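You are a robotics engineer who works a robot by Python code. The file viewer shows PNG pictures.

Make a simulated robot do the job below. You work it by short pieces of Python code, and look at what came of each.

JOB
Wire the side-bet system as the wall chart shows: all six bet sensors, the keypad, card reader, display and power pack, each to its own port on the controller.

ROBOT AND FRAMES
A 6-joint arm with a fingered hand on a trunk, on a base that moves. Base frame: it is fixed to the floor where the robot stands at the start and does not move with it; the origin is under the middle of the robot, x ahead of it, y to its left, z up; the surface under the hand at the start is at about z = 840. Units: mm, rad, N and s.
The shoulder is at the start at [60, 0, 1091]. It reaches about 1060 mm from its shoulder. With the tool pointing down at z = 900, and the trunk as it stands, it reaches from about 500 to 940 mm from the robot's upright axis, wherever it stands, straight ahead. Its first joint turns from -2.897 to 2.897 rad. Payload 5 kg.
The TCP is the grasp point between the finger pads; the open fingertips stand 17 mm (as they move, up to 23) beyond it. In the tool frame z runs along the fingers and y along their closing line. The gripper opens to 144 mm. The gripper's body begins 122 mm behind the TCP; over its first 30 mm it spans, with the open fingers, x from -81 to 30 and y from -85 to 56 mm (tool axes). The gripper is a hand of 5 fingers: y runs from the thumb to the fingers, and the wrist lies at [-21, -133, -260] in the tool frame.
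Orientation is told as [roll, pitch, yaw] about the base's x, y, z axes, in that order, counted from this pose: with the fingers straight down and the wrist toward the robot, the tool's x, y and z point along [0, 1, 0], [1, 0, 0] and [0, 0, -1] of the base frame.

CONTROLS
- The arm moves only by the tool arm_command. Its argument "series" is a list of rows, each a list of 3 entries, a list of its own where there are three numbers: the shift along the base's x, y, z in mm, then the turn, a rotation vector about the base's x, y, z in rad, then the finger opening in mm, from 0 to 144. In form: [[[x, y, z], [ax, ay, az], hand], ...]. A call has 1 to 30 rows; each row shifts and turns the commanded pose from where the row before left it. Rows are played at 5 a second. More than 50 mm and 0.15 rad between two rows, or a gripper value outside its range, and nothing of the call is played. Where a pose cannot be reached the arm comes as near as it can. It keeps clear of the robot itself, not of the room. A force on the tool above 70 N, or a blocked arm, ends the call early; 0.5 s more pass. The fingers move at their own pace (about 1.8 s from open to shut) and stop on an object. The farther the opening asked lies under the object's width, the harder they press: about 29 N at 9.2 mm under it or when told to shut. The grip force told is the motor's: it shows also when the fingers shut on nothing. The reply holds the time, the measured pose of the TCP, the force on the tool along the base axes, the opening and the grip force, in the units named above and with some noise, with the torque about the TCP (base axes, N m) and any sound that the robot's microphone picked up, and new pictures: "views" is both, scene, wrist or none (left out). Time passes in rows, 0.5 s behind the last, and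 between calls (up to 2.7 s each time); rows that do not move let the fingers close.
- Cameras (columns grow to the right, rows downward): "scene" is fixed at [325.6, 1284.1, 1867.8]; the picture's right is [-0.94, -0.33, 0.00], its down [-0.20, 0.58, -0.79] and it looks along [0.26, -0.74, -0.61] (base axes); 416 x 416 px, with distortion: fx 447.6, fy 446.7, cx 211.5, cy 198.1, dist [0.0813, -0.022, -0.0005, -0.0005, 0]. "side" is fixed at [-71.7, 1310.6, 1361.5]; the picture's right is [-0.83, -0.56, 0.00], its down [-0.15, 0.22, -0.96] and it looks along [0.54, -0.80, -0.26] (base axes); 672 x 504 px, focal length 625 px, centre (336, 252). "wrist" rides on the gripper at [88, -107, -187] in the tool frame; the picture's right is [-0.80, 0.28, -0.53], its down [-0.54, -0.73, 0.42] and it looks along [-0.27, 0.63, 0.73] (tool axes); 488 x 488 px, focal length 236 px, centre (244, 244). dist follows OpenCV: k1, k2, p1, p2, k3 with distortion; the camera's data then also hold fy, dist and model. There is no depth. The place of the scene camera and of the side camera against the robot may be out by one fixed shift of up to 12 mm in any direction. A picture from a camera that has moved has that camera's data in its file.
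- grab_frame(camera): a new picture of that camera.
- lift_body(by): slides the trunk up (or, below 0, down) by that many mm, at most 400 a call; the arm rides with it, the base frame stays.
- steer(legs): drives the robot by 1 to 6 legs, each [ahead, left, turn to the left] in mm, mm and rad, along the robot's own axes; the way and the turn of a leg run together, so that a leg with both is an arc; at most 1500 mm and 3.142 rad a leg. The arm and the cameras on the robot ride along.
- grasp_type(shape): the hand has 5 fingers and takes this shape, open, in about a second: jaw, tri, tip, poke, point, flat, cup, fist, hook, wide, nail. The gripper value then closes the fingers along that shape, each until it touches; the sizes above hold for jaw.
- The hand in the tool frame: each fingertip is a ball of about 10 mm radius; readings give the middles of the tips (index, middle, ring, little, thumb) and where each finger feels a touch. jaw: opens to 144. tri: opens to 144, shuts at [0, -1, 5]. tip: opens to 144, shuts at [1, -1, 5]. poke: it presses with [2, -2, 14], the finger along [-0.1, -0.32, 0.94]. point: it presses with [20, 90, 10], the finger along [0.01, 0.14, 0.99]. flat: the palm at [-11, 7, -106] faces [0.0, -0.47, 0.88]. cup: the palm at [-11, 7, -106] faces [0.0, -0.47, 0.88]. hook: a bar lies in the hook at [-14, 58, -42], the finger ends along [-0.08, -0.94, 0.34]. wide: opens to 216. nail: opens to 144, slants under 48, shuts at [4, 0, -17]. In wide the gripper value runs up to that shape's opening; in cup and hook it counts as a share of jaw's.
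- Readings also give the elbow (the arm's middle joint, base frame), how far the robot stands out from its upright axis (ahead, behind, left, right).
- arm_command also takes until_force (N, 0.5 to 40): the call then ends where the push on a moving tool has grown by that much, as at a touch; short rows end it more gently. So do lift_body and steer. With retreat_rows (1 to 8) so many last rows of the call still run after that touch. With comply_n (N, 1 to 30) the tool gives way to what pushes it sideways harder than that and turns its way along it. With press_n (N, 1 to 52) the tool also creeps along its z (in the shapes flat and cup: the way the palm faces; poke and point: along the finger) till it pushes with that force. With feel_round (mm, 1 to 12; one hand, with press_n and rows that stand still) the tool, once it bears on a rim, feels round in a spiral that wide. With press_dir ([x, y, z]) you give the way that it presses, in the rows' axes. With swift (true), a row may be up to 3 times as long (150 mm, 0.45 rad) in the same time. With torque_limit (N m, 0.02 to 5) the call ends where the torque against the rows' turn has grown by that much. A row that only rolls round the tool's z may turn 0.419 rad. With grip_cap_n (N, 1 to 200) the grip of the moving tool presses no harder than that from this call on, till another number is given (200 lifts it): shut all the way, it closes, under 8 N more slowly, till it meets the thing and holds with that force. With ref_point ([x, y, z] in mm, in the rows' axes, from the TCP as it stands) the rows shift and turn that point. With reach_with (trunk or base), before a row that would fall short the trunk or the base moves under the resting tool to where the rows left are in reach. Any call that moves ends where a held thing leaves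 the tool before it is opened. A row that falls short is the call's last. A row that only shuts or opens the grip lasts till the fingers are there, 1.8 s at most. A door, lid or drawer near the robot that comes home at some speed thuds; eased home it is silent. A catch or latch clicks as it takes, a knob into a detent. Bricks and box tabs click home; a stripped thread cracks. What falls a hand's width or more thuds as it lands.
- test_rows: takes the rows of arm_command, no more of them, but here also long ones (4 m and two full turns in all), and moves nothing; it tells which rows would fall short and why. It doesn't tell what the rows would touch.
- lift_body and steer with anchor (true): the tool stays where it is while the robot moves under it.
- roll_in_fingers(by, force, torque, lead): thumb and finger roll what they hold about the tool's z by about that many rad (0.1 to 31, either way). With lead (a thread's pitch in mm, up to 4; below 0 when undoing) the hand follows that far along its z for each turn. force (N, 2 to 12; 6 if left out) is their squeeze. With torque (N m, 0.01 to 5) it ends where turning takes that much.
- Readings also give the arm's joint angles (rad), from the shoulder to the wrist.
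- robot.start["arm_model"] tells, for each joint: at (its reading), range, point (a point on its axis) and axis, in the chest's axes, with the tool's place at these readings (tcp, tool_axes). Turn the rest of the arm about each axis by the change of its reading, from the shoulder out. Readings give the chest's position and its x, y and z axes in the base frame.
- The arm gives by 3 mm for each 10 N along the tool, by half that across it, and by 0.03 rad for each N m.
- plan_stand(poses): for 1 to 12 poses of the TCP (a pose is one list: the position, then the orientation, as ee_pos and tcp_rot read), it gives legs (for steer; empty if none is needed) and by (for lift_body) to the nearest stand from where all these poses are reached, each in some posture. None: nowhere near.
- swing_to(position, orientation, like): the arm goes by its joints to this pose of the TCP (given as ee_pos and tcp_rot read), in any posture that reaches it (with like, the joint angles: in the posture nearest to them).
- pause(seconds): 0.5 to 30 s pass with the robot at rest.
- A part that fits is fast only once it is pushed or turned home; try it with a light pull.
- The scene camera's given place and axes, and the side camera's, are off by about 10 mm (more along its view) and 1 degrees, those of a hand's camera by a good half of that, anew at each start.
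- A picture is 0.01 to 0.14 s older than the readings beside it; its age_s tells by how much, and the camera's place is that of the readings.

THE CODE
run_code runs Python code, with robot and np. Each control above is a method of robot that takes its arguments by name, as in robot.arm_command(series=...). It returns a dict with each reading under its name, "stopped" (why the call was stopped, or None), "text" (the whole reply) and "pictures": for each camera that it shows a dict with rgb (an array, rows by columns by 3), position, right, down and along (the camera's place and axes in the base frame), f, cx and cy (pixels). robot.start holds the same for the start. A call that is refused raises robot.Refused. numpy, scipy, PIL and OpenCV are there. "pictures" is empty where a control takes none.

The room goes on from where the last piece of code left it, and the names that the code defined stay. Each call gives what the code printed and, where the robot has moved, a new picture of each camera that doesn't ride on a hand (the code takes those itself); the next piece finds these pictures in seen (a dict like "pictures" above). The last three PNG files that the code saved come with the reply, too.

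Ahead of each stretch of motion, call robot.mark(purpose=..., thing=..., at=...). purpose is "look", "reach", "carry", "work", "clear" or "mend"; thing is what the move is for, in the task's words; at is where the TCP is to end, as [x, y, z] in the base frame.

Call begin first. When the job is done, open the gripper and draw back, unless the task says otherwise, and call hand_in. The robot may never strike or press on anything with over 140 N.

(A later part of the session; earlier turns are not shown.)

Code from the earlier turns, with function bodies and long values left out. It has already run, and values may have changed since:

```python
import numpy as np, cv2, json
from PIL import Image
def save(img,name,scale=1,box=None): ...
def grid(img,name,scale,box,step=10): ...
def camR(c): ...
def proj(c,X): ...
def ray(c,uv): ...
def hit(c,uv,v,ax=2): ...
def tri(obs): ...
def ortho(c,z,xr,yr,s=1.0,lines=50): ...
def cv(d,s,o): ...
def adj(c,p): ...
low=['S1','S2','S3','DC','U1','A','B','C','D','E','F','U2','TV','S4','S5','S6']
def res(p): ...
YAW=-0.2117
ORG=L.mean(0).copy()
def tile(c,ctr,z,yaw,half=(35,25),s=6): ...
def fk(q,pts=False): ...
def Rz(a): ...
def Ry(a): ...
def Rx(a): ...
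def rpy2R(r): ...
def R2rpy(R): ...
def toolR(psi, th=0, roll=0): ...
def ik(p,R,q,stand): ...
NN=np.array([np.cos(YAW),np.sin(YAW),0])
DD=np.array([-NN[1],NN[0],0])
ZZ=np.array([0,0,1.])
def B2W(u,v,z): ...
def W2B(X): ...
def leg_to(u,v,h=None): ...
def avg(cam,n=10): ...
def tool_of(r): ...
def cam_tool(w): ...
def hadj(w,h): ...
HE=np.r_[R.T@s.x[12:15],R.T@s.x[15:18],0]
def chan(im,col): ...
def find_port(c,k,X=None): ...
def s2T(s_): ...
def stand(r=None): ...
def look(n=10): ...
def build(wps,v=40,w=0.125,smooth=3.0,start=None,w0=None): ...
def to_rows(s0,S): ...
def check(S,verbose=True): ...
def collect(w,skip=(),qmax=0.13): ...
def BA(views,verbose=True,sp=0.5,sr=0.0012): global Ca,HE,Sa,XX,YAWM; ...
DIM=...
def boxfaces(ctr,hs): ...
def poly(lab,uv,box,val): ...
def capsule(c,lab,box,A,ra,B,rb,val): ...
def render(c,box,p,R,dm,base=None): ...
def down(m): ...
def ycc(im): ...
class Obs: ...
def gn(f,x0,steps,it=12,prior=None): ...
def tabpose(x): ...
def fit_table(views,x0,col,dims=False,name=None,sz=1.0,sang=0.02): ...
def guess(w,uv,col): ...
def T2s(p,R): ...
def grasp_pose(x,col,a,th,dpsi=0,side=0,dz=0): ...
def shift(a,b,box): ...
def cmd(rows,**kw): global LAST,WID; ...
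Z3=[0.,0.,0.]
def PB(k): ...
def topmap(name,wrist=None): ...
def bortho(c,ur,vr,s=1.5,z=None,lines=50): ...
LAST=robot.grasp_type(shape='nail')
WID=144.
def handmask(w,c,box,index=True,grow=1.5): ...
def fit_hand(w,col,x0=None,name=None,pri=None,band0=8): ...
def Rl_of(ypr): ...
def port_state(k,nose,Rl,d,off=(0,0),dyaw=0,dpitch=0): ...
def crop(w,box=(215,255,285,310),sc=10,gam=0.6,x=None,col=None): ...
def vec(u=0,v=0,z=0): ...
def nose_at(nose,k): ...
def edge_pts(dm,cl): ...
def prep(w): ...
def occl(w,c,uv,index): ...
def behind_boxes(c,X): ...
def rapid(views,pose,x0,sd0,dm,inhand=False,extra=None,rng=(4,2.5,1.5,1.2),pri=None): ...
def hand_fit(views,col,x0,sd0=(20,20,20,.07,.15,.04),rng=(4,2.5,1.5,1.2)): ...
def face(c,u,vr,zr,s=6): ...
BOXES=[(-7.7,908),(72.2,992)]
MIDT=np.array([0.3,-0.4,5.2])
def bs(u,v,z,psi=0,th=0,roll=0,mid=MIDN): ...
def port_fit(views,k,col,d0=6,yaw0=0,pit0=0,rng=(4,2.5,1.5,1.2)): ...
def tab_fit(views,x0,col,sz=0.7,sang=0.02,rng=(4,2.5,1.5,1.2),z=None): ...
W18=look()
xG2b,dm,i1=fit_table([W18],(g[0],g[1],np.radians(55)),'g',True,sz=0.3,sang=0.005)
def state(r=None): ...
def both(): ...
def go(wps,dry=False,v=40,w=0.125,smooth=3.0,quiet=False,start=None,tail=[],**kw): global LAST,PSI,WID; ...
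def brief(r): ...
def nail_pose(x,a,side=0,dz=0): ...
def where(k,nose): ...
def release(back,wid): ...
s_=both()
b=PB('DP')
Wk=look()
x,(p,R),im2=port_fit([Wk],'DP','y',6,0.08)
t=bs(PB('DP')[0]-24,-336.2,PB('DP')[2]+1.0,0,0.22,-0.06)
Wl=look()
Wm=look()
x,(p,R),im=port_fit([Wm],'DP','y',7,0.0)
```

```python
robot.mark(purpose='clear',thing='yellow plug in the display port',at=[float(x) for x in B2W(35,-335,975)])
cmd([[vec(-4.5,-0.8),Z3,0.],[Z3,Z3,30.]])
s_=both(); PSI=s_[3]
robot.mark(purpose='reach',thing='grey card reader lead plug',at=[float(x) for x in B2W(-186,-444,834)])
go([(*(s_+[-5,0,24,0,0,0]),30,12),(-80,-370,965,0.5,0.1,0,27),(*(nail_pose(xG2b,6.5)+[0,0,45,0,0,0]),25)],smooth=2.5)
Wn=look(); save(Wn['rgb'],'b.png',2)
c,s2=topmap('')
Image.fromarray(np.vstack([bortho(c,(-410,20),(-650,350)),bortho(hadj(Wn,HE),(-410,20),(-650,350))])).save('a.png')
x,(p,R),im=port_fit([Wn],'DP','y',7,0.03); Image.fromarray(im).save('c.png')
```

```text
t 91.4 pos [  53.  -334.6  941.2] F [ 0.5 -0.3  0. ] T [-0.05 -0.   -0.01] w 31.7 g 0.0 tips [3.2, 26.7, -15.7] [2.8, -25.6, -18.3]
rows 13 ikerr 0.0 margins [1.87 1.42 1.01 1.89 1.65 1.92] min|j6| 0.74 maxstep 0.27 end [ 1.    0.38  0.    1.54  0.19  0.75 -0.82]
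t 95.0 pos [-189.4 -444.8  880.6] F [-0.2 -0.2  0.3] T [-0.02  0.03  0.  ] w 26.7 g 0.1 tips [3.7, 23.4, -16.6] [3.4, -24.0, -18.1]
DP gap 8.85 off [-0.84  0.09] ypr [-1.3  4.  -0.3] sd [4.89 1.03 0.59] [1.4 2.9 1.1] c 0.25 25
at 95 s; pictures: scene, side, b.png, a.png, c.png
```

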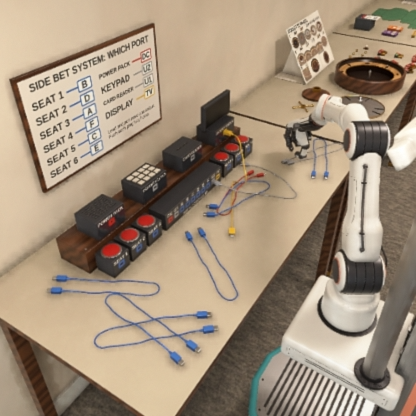

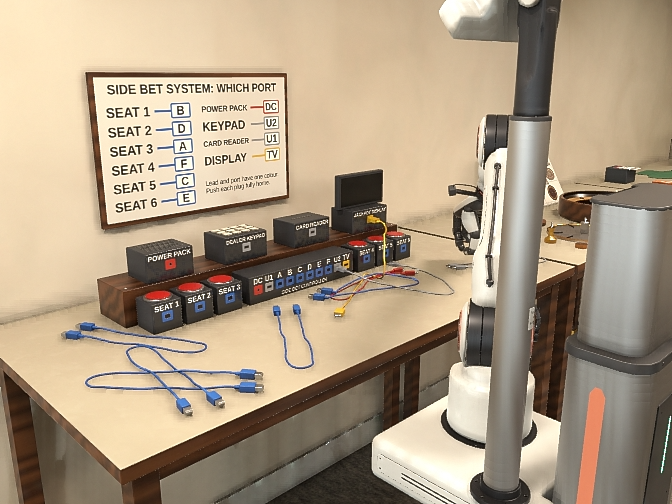

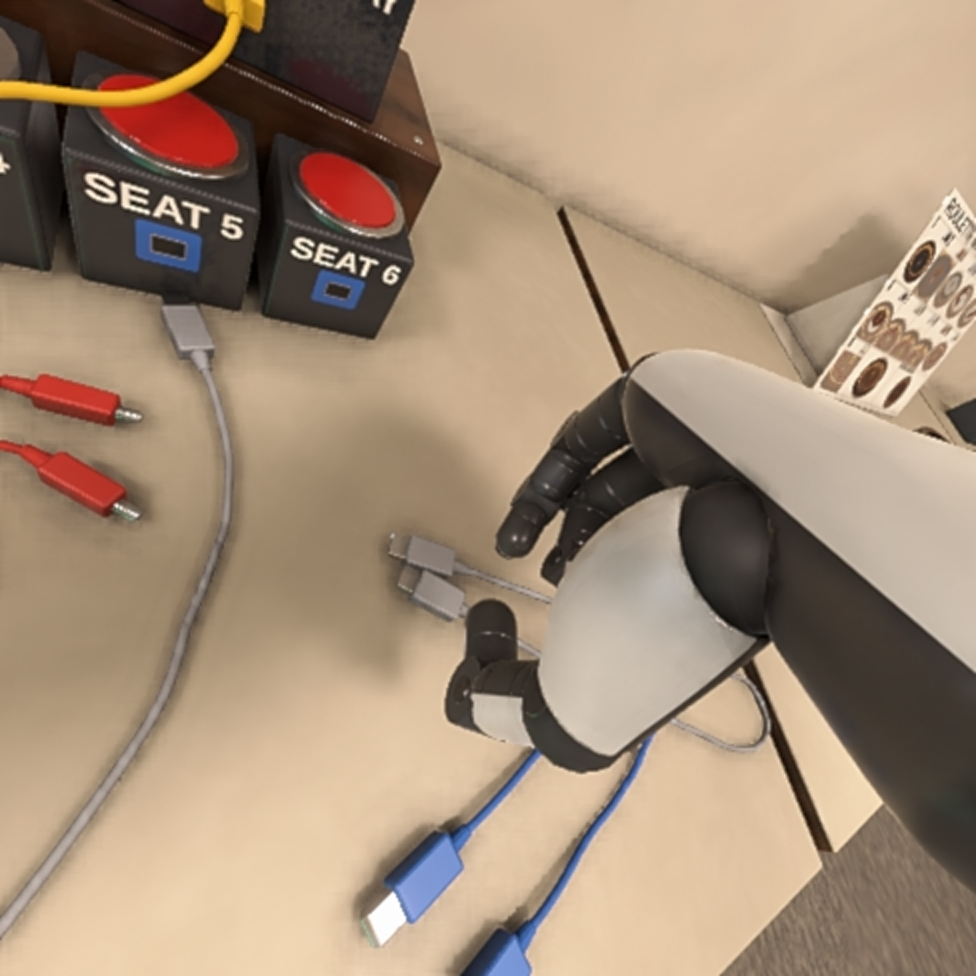

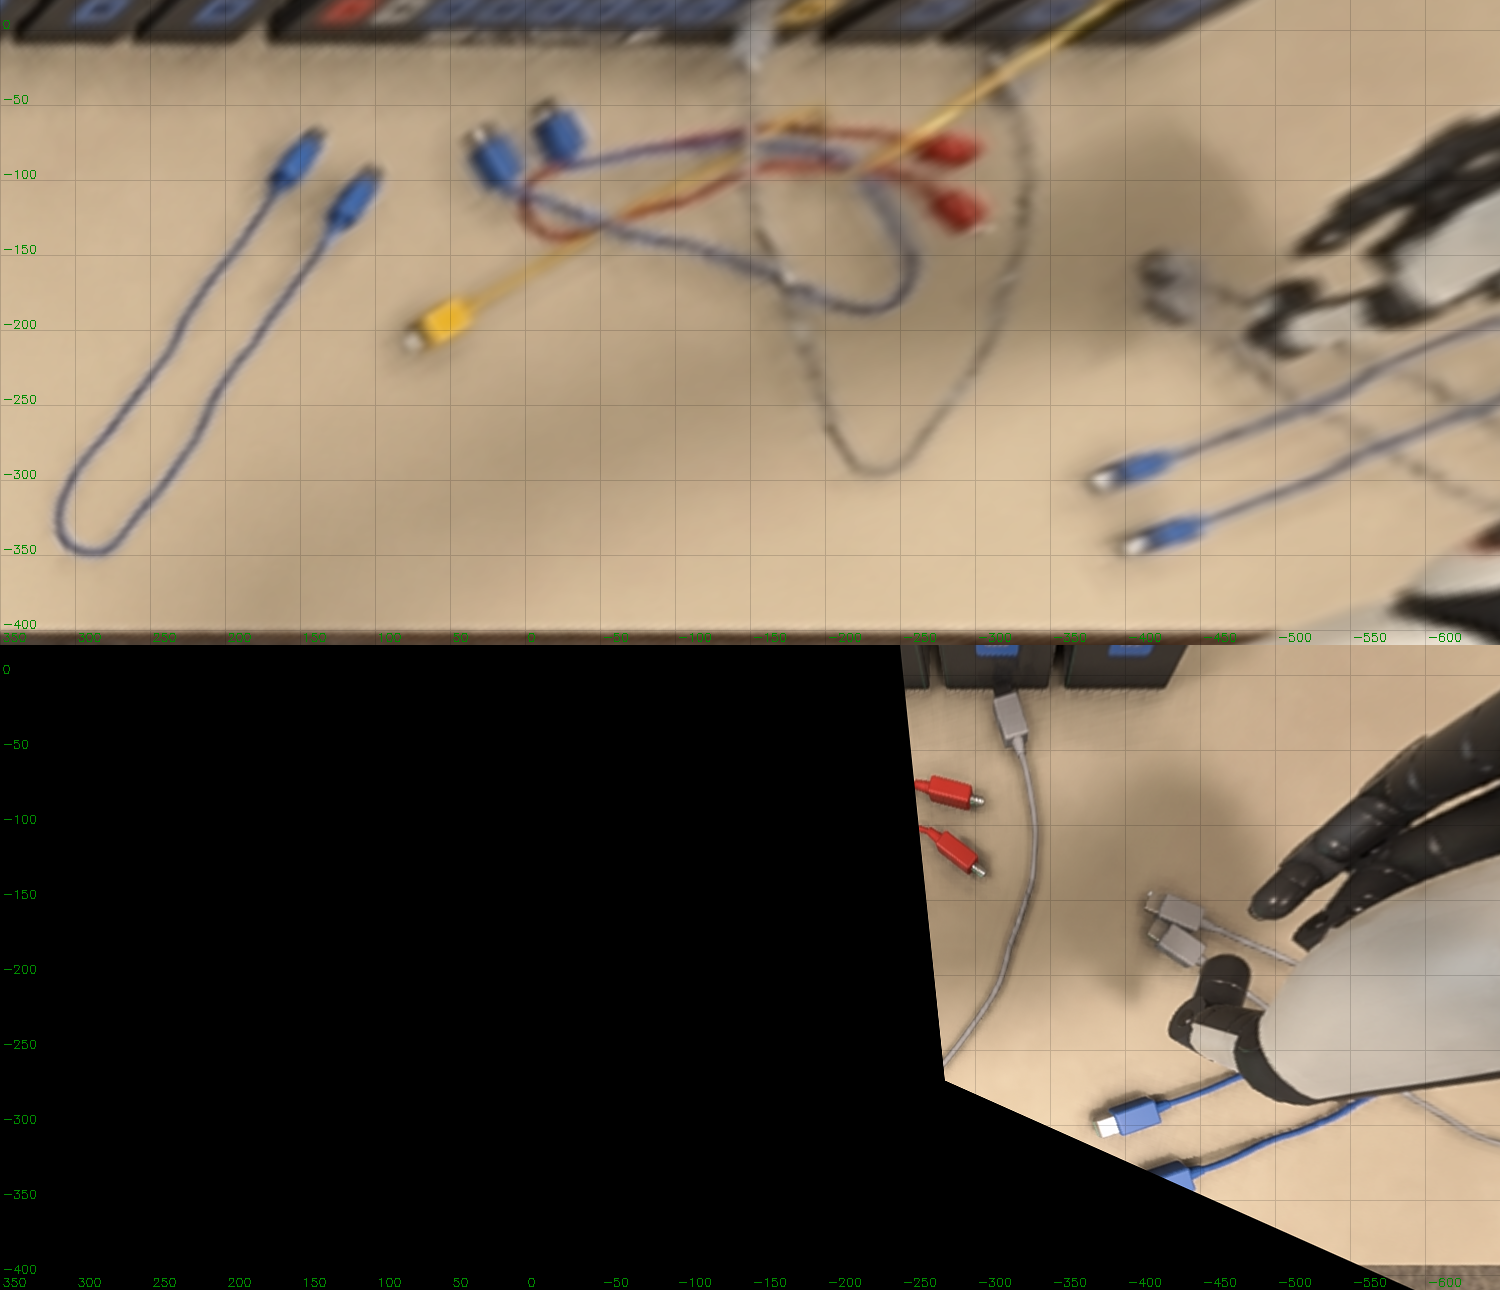

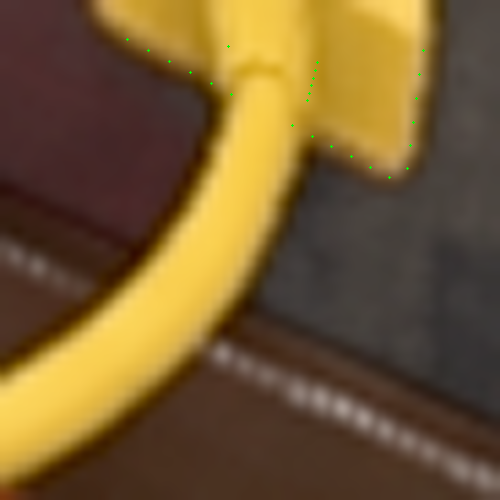

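```python
def behind_boxes(c,X):
    a=W2B(c['position']); out=np.zeros(len(X),bool); B=(X-ORG)@np.array([NN,DD,ZZ]).T
    for u0,zt in BOXES:
        t=(u0-0.8-B[:,0])/(a[0]-B[:,0]+1e-9); z=B[:,2]+t*(a[2]-B[:,2])
        out|=(((t>0)&(t<1)&(z<zt+2)&(B[:,2]<zt)&(a[0]>u0))|((B[:,0]>u0-1)&(B[:,2]<zt)&(B[:,0]<u0+20)))&(np.abs(B[:,1])<440)
    return out
print(collect(Wn))
for k in Wn['obs']: print(k,find_port(hadj(Wn,HE),k)[1])
ZT=842.
g=guess(Wn,(94,165),'g'); xG1a,i1=tab_fit([Wn],(g[0],g[1],np.radians(15)),'g',sz=0.3)
g=guess(Wn,(219,297),'g'); xG2b,i2=tab_fit([Wn],(g[0],g[1],np.radians(55)),'g',sz=0.3,rng=(2.5,1.5,1.2))
g=guess(Wn,(215.5,277),'g'); xG2a,i3=tab_fit([Wn],(g[0],g[1],np.radians(72)),'g',sz=0.3,rng=(2.5,1.5,1.2))
Image.fromarray(np.hstack([i1,i2,i3])).save('a.png')
g=guess(Wn,(38,199),'r'); xRa,dm,i1=fit_table([W18,Wn],(g[0],g[1],np.radians(-100)),'r',True,sz=3,sang=0.005)
g=guess(Wn,(41,242),'r'); xRb,dm,i2=fit_table([W18,Wn],(g[0],g[1],np.radians(-127)),'r',True,sz=3,sang=0.005)
Image.fromarray(np.vstack([i1,i2])).save('b.png')
```

```text
{'S5': array([ 84.11, 123.13]), 'S6': array([168.62, 144.93])}
S5 [-0.25  0.61  1.9 ]
S6 [-0.55  0.72  1.76]
g table [ -29.92 -323.24  845.98] psi 17.4 p/r [-1.  0.] sd [0.35 0.11 0.3 ] c 0.23 116
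g table [-180.84 -436.35  845.91] psi 53.6 p/r [ 0.  -0.1] sd [0.14 0.22 0.3 ] c 0.23 130
g table [-156.75 -437.    845.87] psi 70.9 p/r [-0.  -0.1] sd [0.2  0.27 0.3 ] c 0.18 121
r pose [ -81.47 -284.23  849.83] psi -105.2 pitch,roll [-0.5   1.18] zt 845.1 cost 0.58 [26.78 10.91  9.36  8.44  6.7   4.46]
r pose [-119.25 -288.3   846.7 ] psi -127.9 pitch,roll [0.64 0.59] zt 841.8 cost 0.54 [26.75 11.08  9.82  7.74  3.6   4.3 ]
at 95 s; pictures: a.png, b.png
```

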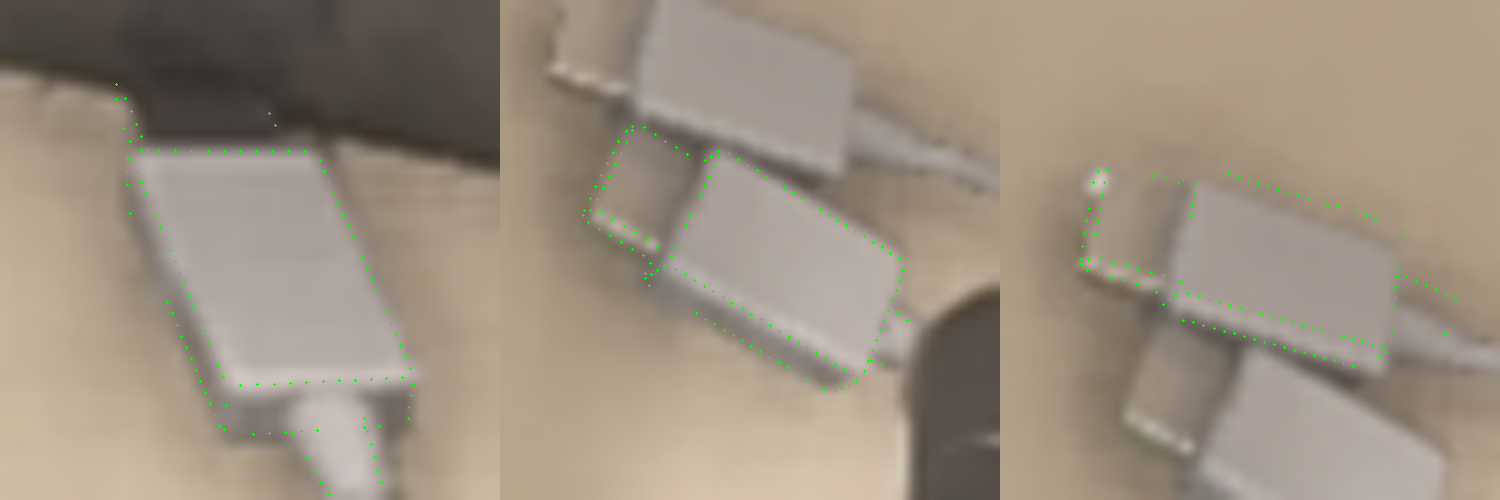

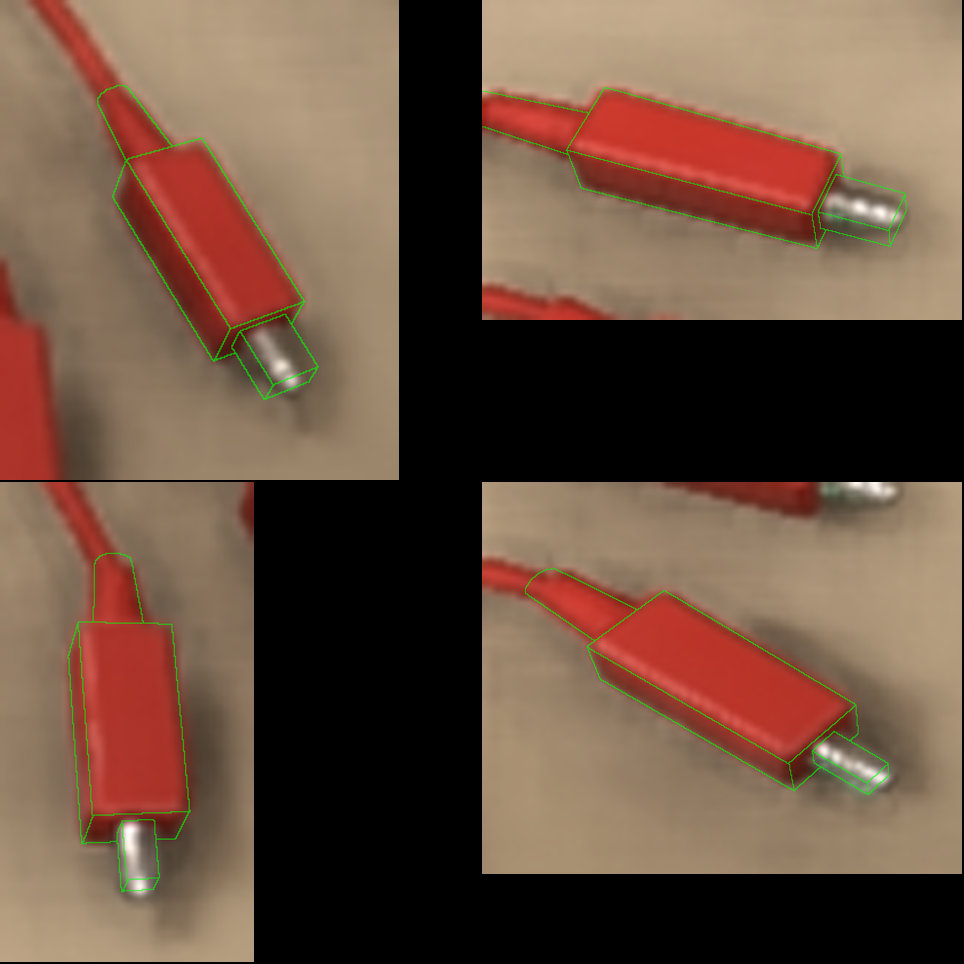

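```python
DIM['r']=np.array([26.8,11,10.2,8.3,4.6,4.6])
def nail_pose(x,a,side=0,dz=0,dpsi=0):
    e=np.array([np.cos(x[3]),np.sin(x[3])]); l=np.array([-e[1],e[0]]); c=x[:2]+e*(a-13.4)+l*side
    t=bs(c[0],c[1],0,x[3]+dpsi,mid=np.array([3.6,-0.3,0])); t[2]=834.6+dz; return t
g=nail_pose(xG1a,5.5,dpsi=np.radians(-6))
robot.mark(purpose='reach',thing='free plug of the grey keypad lead',at=[float(x) for x in B2W(*g[:3])])
go([(*(g+[-25,-8,36,0,0,0]),26),(*(g+[0,0,18,0,0,0]),26,15),(*g,26,7)],smooth=2,w=0.11)
print(both()-g)
if abs(LAST['wrist_force'][0])+abs(LAST['wrist_force'][1])<4:
    cmd([[Z3,Z3,26.]]*2+[[Z3,Z3,0.]],press_n=3,grip_cap_n=6)
print(both()-g)
Wg=look(); hG=hand_fit([Wg],'g',[11,-1,-11,0,0,0.03],rng=(5,4,2.5,1.5,1.2)); Image.fromarray(np.hstack([hG[3],crop(Wg,(215,255,285,305))])).save('a.png'); save(Wg['rgb'],'b.png',2)
```

```text
rows 14 ikerr 0.0 margins [1.88 1.54 0.95 1.94 1.85 2.02] min|j6| 0.64 maxstep 0.31 end [ 0.5   0.52  0.    1.45 -0.93  0.98  0.98]
t 98.1 pos [ -38.2 -323.5  836.7] F [-0.1  0.2  0.1] T [ 0.03  0.03 -0.01] w 26.7 g 0.0 tips [3.7, 23.4, -16.6] [3.4, -24.0, -18.1]
[ 3.05  2.43  2.42 -0.   -0.   -0.  ]
t 100.4 pos [ -39.5 -325.1  833.2] F [ 0.6 -0.1  2.3] T [ 0.   -0.02  0.01] w 14.5 g 6.4 tips [4.9, 16.6, -17.5] [2.7, -18.0, -18.1]
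   > mean force: [0.26, -0.42, 1.66]
   > touch: [[4.8, 7.8, -12.6], -, -, -, [3.8, -9.2, -16.5]]
[ 2.24  0.79 -1.17 -0.   -0.   -0.  ]
inhand [  7.05  -0.71 -10.94] ypr [5.  4.4 1.2] sd [3.1 5.4 2.3] nose [30.29 -2.75 -9.16] c 0.11 27 idx [ -4.14 -16.93   6.6 ] thb [-3.36 17.74  6.56]
at 100 s; pictures: scene, side, a.png, b.png
```

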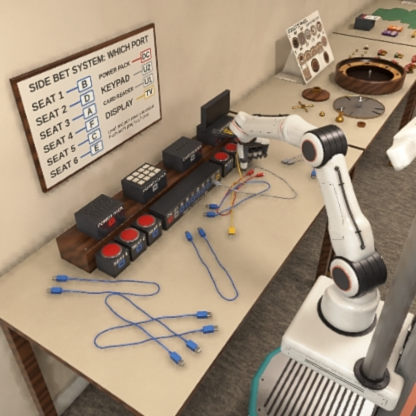

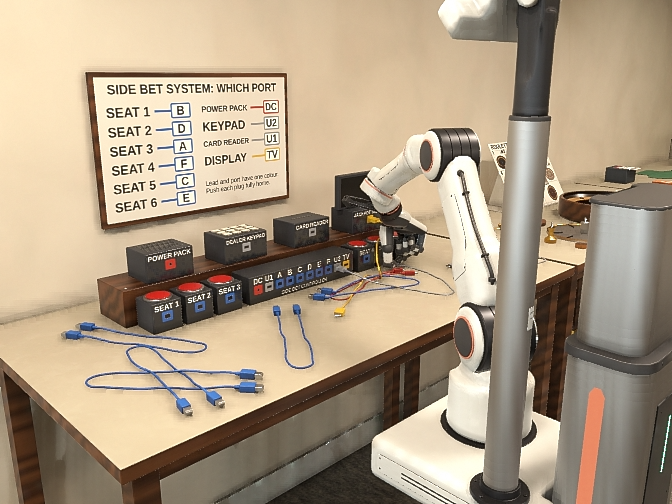

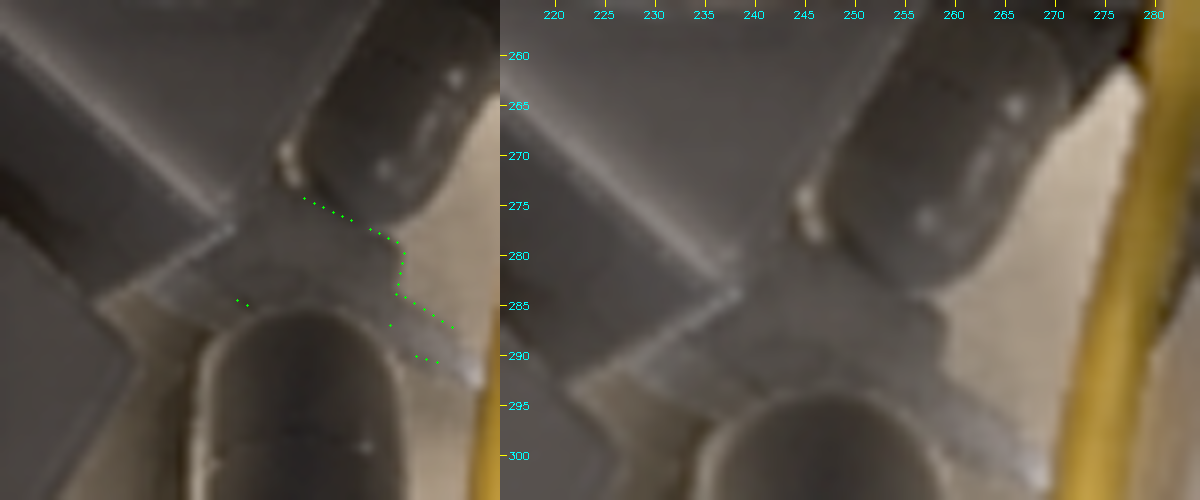

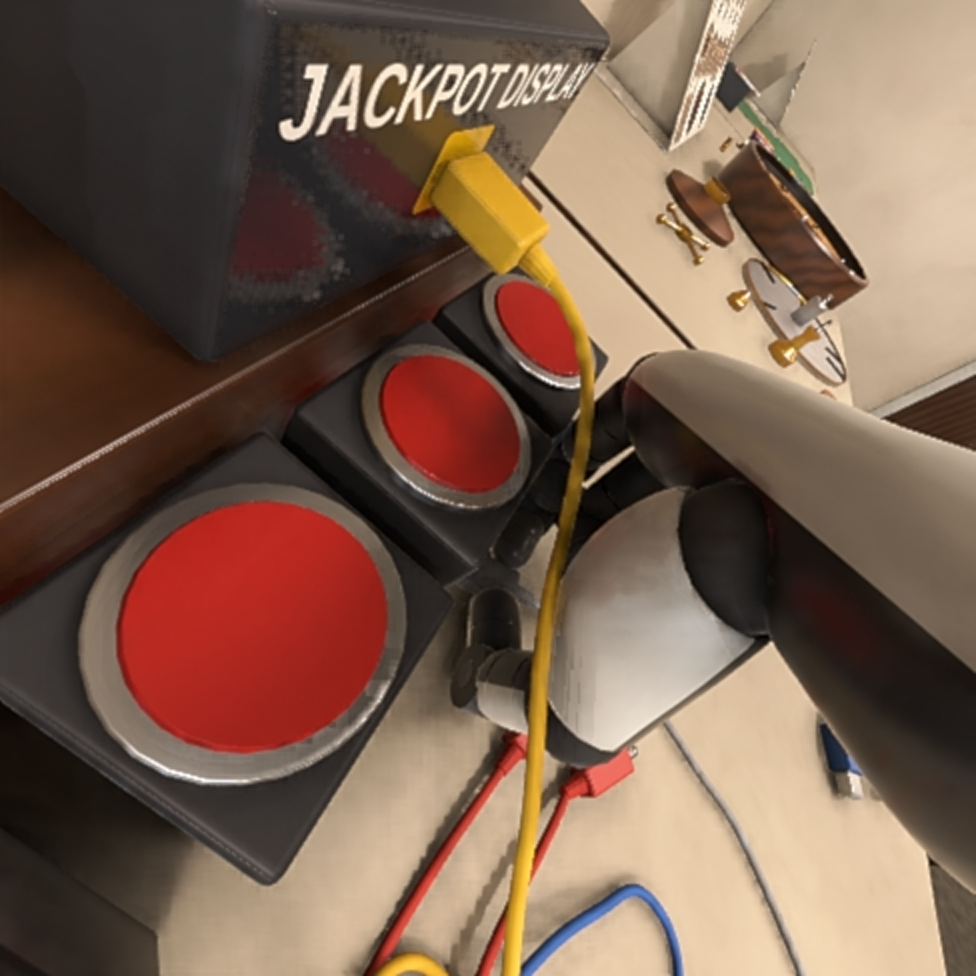

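```python
CMD=None
def est():
    m=both()
    if CMD is None: return m
    d=m-CMD; d[3]=(d[3]+np.pi)%(2*np.pi)-np.pi; return CMD+0.35*d
def go(wps,dry=False,v=40,w=0.125,smooth=3.0,quiet=False,start=None,tail=[],**kw):
    global LAST,WID,PSI,CMD
    s0,S=build(wps,v,w,smooth,start=est() if start is None else start); rows=to_rows(s0,S)+tail; ok=check(S,not quiet)
    if dry:
        print(robot.test_rows(series=rows[:30])['text']); return S
    if not ok: raise Exception('path not ok')
    for i in range(0,len(rows),30):
        LAST=robot.arm_command(series=rows[i:i+30],**kw)
        if LAST['stopped'] or i+30<len(rows): brief(LAST)
        if LAST['stopped']: break
    WID=float(rows[-1][2]); PSI=float(S[-1][3]); CMD=None if (LAST['stopped'] or 'press_n' in kw) else S[-1][:6].copy()
    if not LAST['stopped']: brief(LAST)
    if CMD is not None:
        d=both()-CMD; d[3]=(d[3]+np.pi)%(2*np.pi)-np.pi; print('   err',d[:3],np.degrees(d[3:]).round(1))
    return LAST
def cmd(rows,**kw):
    global LAST,WID,CMD
    LAST=robot.arm_command(series=rows,**kw); WID=rows[-1][2]; CMD=None; brief(LAST); return LAST
robot.mark(purpose='carry',thing='grey lead plug to the keypad port',at=[float(x) for x in B2W(52,115,950)])
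s_=both(); PSI=s_[3]
go([(*(s_+[-6,0,14,0,0,0]),0,7),(-100,-335,880,0.15,0,0,0,25),(-175,-260,935,0.1,0,0,0,35),(-190,50,960,0,0.03,0,0),(-70,112,950,0,0.04,-0.03,0,30)],smooth=3)
Wh=look(); hG2=hand_fit([Wh],'g',hG[0]); Image.fromarray(np.hstack([hG2[3],crop(Wh,(215,255,285,305))])).save('a.png'); save(Wh['rgb'],'b.png',2)
print(collect(Wh))
for k in Wh['obs']: print(k,find_port(hadj(Wh,HE),k)[1])
```

```text
rows 24 ikerr 0.0 margins [2.32 1.34 0.59 1.62 0.99 1.61] min|j6| 0.98 maxstep 0.1 end [-0.3   0.26  0.    1.54 -1.25  1.87  1.38]
t 106.4 pos [-71.5 112.4 948.3] F [-0.   0.2  0.3] T [ 0.04 -0.02  0.03] w 14.3 g 6.7 tips [4.9, 16.6, -17.5] [2.7, -18.0, -18.1]
   > touch: [[3.4, 8.4, -16.3], -, -, -, [4.3, -9.2, -16.7]]
   err [-0.82 -1.51 -1.46] [-0.1 -0.1  0.1]
inhand [  7.75  -0.66 -11.21] ypr [2.  4.3 0.7] sd [1.2 2.  2. ] nose [31.07 -1.49 -9.45] c 0.23 93 idx [ -3.92 -17.08   6.21] thb [-4.94 17.58  6.34]
{'KP': array([ 99.33, 208.64])}
KP [-0.11  0.73  0.85]
at 106 s; pictures: scene, side, a.png, b.png
```

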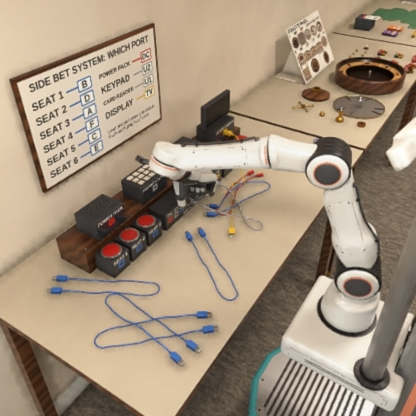

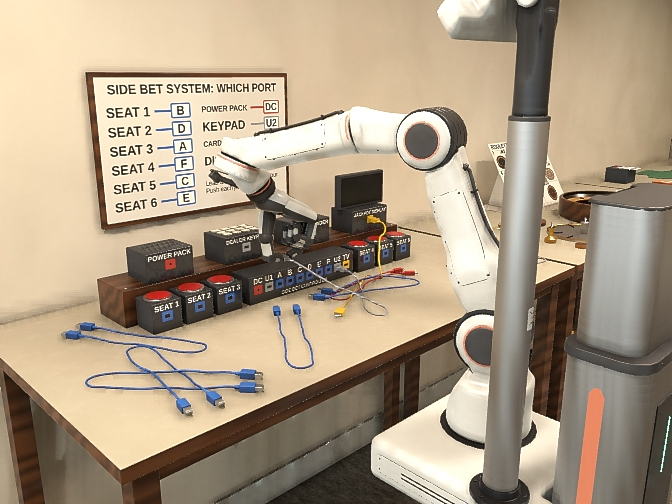

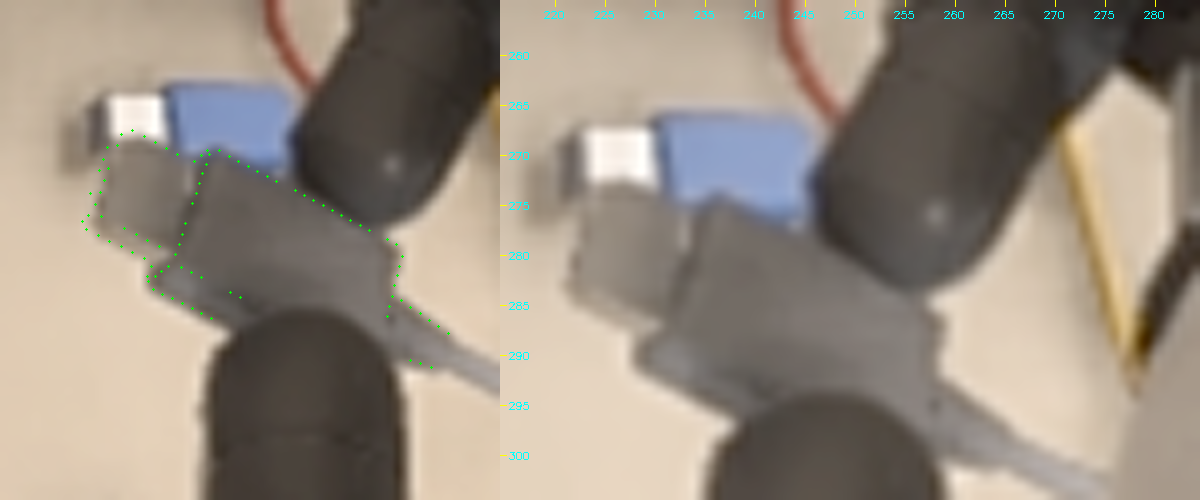

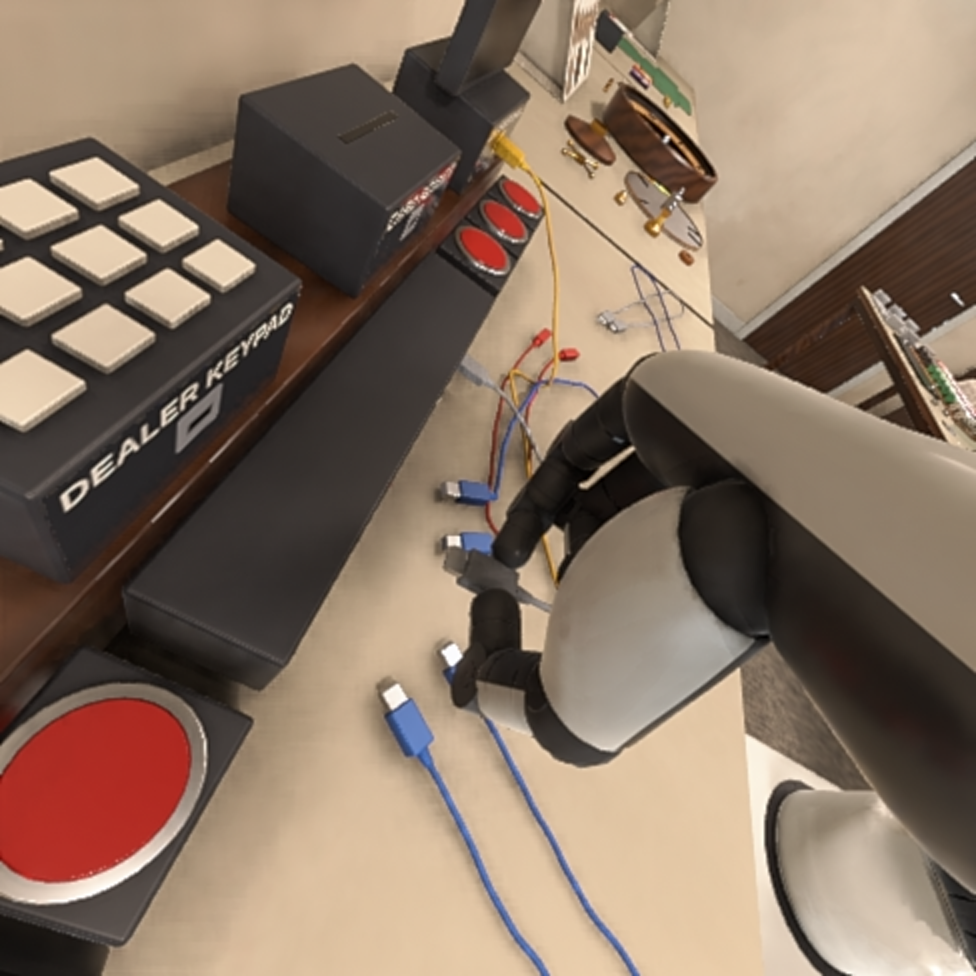

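```python
def snapped(): return 'snap' in LAST['text']
def approach(k,nose,Rl,d=-6,via=[],cap=12,off=(0,0),wid=0):
    t=port_state(k,nose,Rl,d,off)
    go(via+[(*port_state(k,nose,Rl,d-14,off),wid,30),(*t,wid,7)],smooth=2,grip_cap_n=cap); print('   nose',where(k,nose))
def enter(k,col,nose,Rl,f=6,off=(0,0),dmax=None):
    robot.mark(purpose='work',thing='push the plug into port '+NAME[k],at=[float(x) for x in B2W(*port_state(k,nose,Rl,DIM[col][3]-1)[:3])])
    go([(*port_state(k,nose,Rl,-3,off),0,3),(*port_state(k,nose,Rl,DIM[col][3]+1 if dmax is None else dmax,off),0,2)],smooth=0.5,until_force=f,quiet=True)
    d=where(k,nose); print('   nose',d); return d
def home(dist,cap=22,f=14):
    n=int(np.ceil(dist/1.5)); cmd([[vec(dist/n),Z3,0.]]*n,until_force=f,grip_cap_n=cap); return snapped()
NAME={k:k+' of the controller' for k in low}; NAME.update({'S%d'%i:'of seat %d'%i for i in range(1,7)}); NAME.update(PP='of the power pack',KP='of the keypad',CR='of the card reader',DP='of the display')
Rl=Rl_of(np.radians([2,3.5,1])); nose=np.array([30.6,-1.5,-9.6])
approach('KP',nose,Rl)
W_a=look()
d=enter('KP','g',nose,Rl)
W_b=look()
if not snapped() and d[0]>2.5: home(10-d[0]+4.5); print(where('KP',nose))
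W_c=look(); Image.fromarray(np.hstack([crop(w,(215,255,285,305),7) for w in(W_a,W_b,W_c)])).save('a.png')
```

```text
rows 8 ikerr 0.0 margins [2.56 1.48 1.04 1.56 0.88 1.62] min|j6| 1.87 maxstep 0.11 end [-0.26  0.58  0.    1.09 -1.3   1.98  1.24]
t 108.2 pos [ 36.3 116.1 945.3] F [ 0.4 -0.3 -0.6] T [-0.02 -0.01 -0.03] w 11.4 g 12.0 tips [3.6, 14.6, -16.8] [3.2, -17.0, -17.5]
   > touch: [[4.1, 7.7, -14.7], -, -, -, [3.2, -8.6, -15.7]]
   err [ 0.15  0.52 -2.53] [ 0.3 -0.1 -0.1]
   nose [-5.83  0.69 -2.61]
t 110.2 pos [ 44.5 114.2 949. ] F [-0.4 -0.6 -1.3] T [-0.   -0.03  0.  ] w 11.0 g 11.6 tips [3.6, 14.6, -16.8] [3.2, -17.0, -17.5]
   > touch: [[3.3, 7.5, -14.3], -, -, -, [3.8, -9.1, -16.0]]
   > stopped in row 8: the force on the tool changed by as much as was asked; the commanded pose now lies on the row's line, as far along as the tool got
   nose [ 3.29 -0.44 -0.56]
t 112.7 pos [ 52.5 115.1 948.5] F [-6.6  2.1  1.6] T [-0.01 -0.09  0.01] w 11.0 g 22.0 tips [4.5, 14.9, -16.6] [2.3, -17.0, -18.3]
   > touch: [[0.5, 8.0, -11.7], -, -, -, [-0.2, -9.0, -13.8]]
   > heard: snap
   > stopped in row 8: the force on the tool changed by as much as was asked; the commanded pose now lies on the row's line, as far along as the tool got
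[10.93 -0.61 -0.44]
at 113 s; pictures: scene, side, a.png
```

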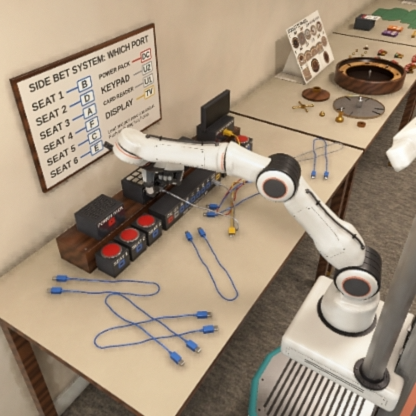

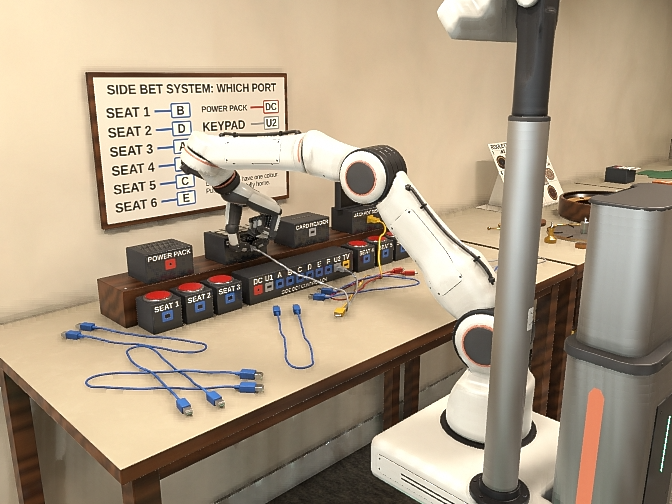

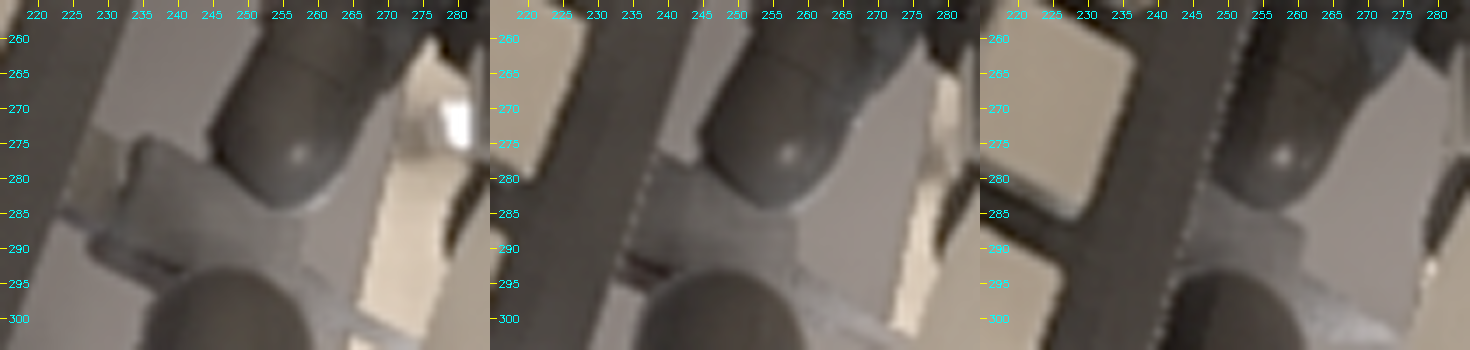

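```python
def release(wid,what):
    s_=both(); robot.mark(purpose='clear',thing=what,at=[float(x) for x in B2W(s_[0]-6,s_[1],s_[2]+25)])
    F=Rz(YAW).T@np.array(LAST['wrist_force']); back=max(0,-F[0])*0.25
    cmd(([[vec(-back),Z3,WID]] if back>0.8 else [])+[[Z3,Z3,float(wid)]])
def shape(nm):
    global LAST,WID
    LAST=robot.grasp_type(shape=nm); WID=144.; brief(LAST)
release(25,'grey plug in the keypad port')
s_=both(); PSI=s_[3]
robot.mark(purpose='reach',thing='free plug of the yellow display lead',at=[float(x) for x in B2W(-192,48,855)])
go([(*(s_+[-5,0,24,0,0,0]),28,12),(-110,100,985,0.9,0,0,40)],smooth=2.5)
shape('tip')
Wo=look(); save(Wo['rgb'],'b.png',2)
c,s2=topmap('')
Image.fromarray(np.vstack([bortho(c,(-410,20),(-500,400)),bortho(hadj(Wo,HE),(-410,20),(-500,400))])).save('a.png')
```

```text
t 114.3 pos [ 51.8 115.3 947.4] F [ 0.3 -0.1  0.5] T [0.01 0.   0.02] w 25.9 g 0.0 tips [2.5, 23.8, -17.1] [2.5, -23.7, -18.0]
rows 13 ikerr 0.0 margins [2.61 1.31 0.64 1.53 0.83 1.8 ] min|j6| 1.17 maxstep 0.14 end [-0.19 -0.16  0.    1.92 -0.89  1.17  0.76]
t 117.3 pos [-111.3  101.5  986.3] F [-0.5 -1.1 -0.9] T [0.02 0.   0.02] w 37.9 g 0.2 tips [3.0, 30.1, -15.3] [3.0, -30.1, -17.5]
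   err [-0.44  0.28  1.31] [-0.   0.3 -0.1]
t 118.2 pos [-111.   101.7  986.4] F [ 0.8  0.1 -0.3] T [-0.01  0.01  0.04] w 131.3 g 0.1 tips [-0.5, 80.5, 4.9] [1.1, -79.9, 4.4]
at 120 s; pictures: scene, side, b.png, a.png
```

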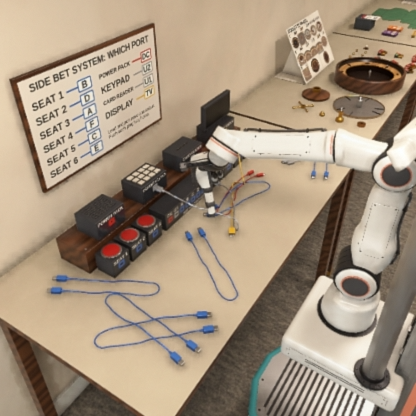

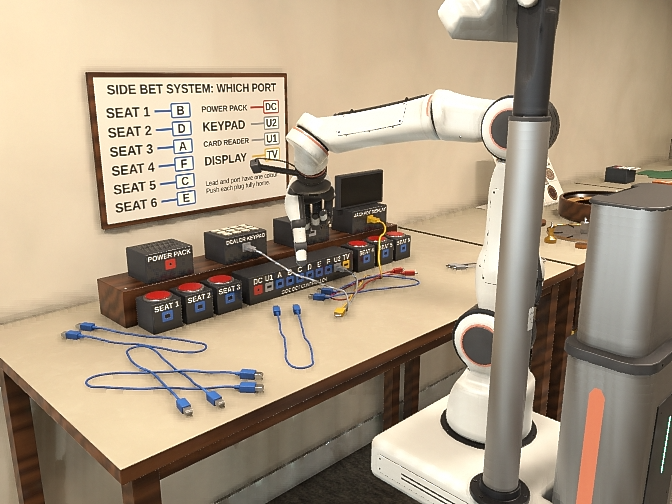

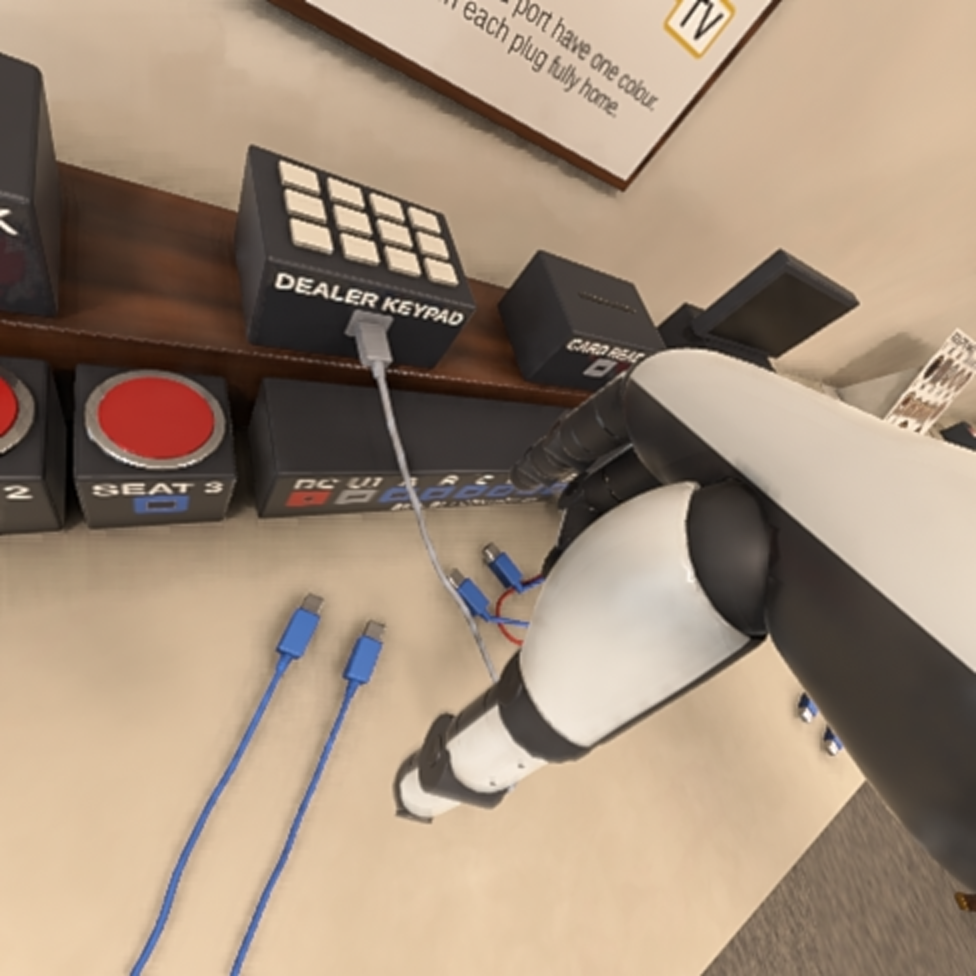

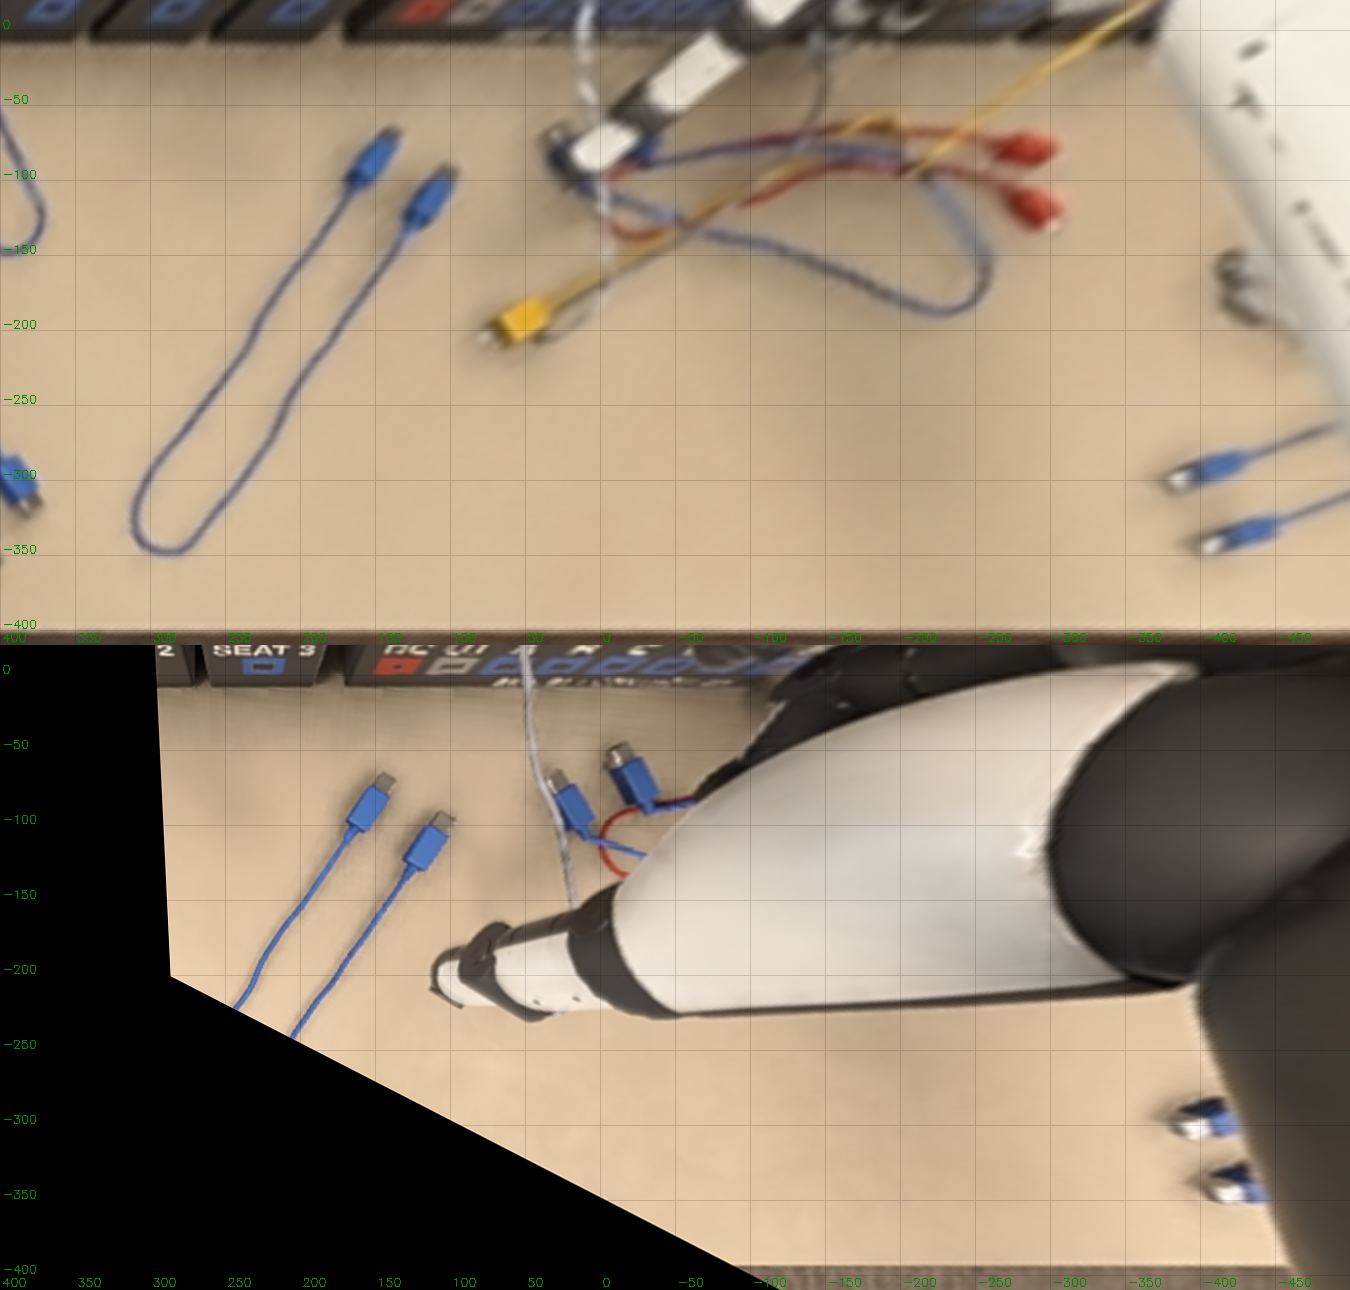

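```python
def tip_pose(x,a,side=0,dz=0,dpsi=0,th=0,roll=0):
    e=np.array([np.cos(x[3]),np.sin(x[3])]); l=np.array([-e[1],e[0]]); c=x[:2]+e*(a-13.4)+l*side
    return bs(c[0],c[1],850.8+dz+7.5*np.sin(th)*0.6,x[3]+dpsi,th,roll,mid=MIDT)
xYa=np.array([-193,50,847,np.radians(117)])
CMD=None
go([(*(tip_pose(xYa,6)+[0,0,45,0,0,0]),32)],smooth=2.5)
Wp=look(); save(Wp['rgb'],'b.png',2); Image.fromarray(crop(Wp,(170,240,310,380),8)).save('a.png')
S=avg('side',3); grid(S['rgb'],'c.png',12,(300,250,400,330),5)
```

```text
rows 12 ikerr 0.0 margins [2.48 1.14 0.34 1.99 1.72 1.51] min|j6| 0.74 maxstep 0.31 end [ 0.39 -0.25  0.    2.22  0.41  0.97 -1.49]
t 125.5 pos [-189.    45.7  899.9] F [ 0.  -0.2 -0.1] T [-0.01 -0.01 -0.01] w 30.2 g 0.0 tips [0.1, 24.9, 6.6] [0.5, -27.2, 3.7]
   err [ 1.36  0.65 -0.62] [0.4 0.  0.1]
at 125 s; pictures: scene, side, b.png, a.png, c.png
```

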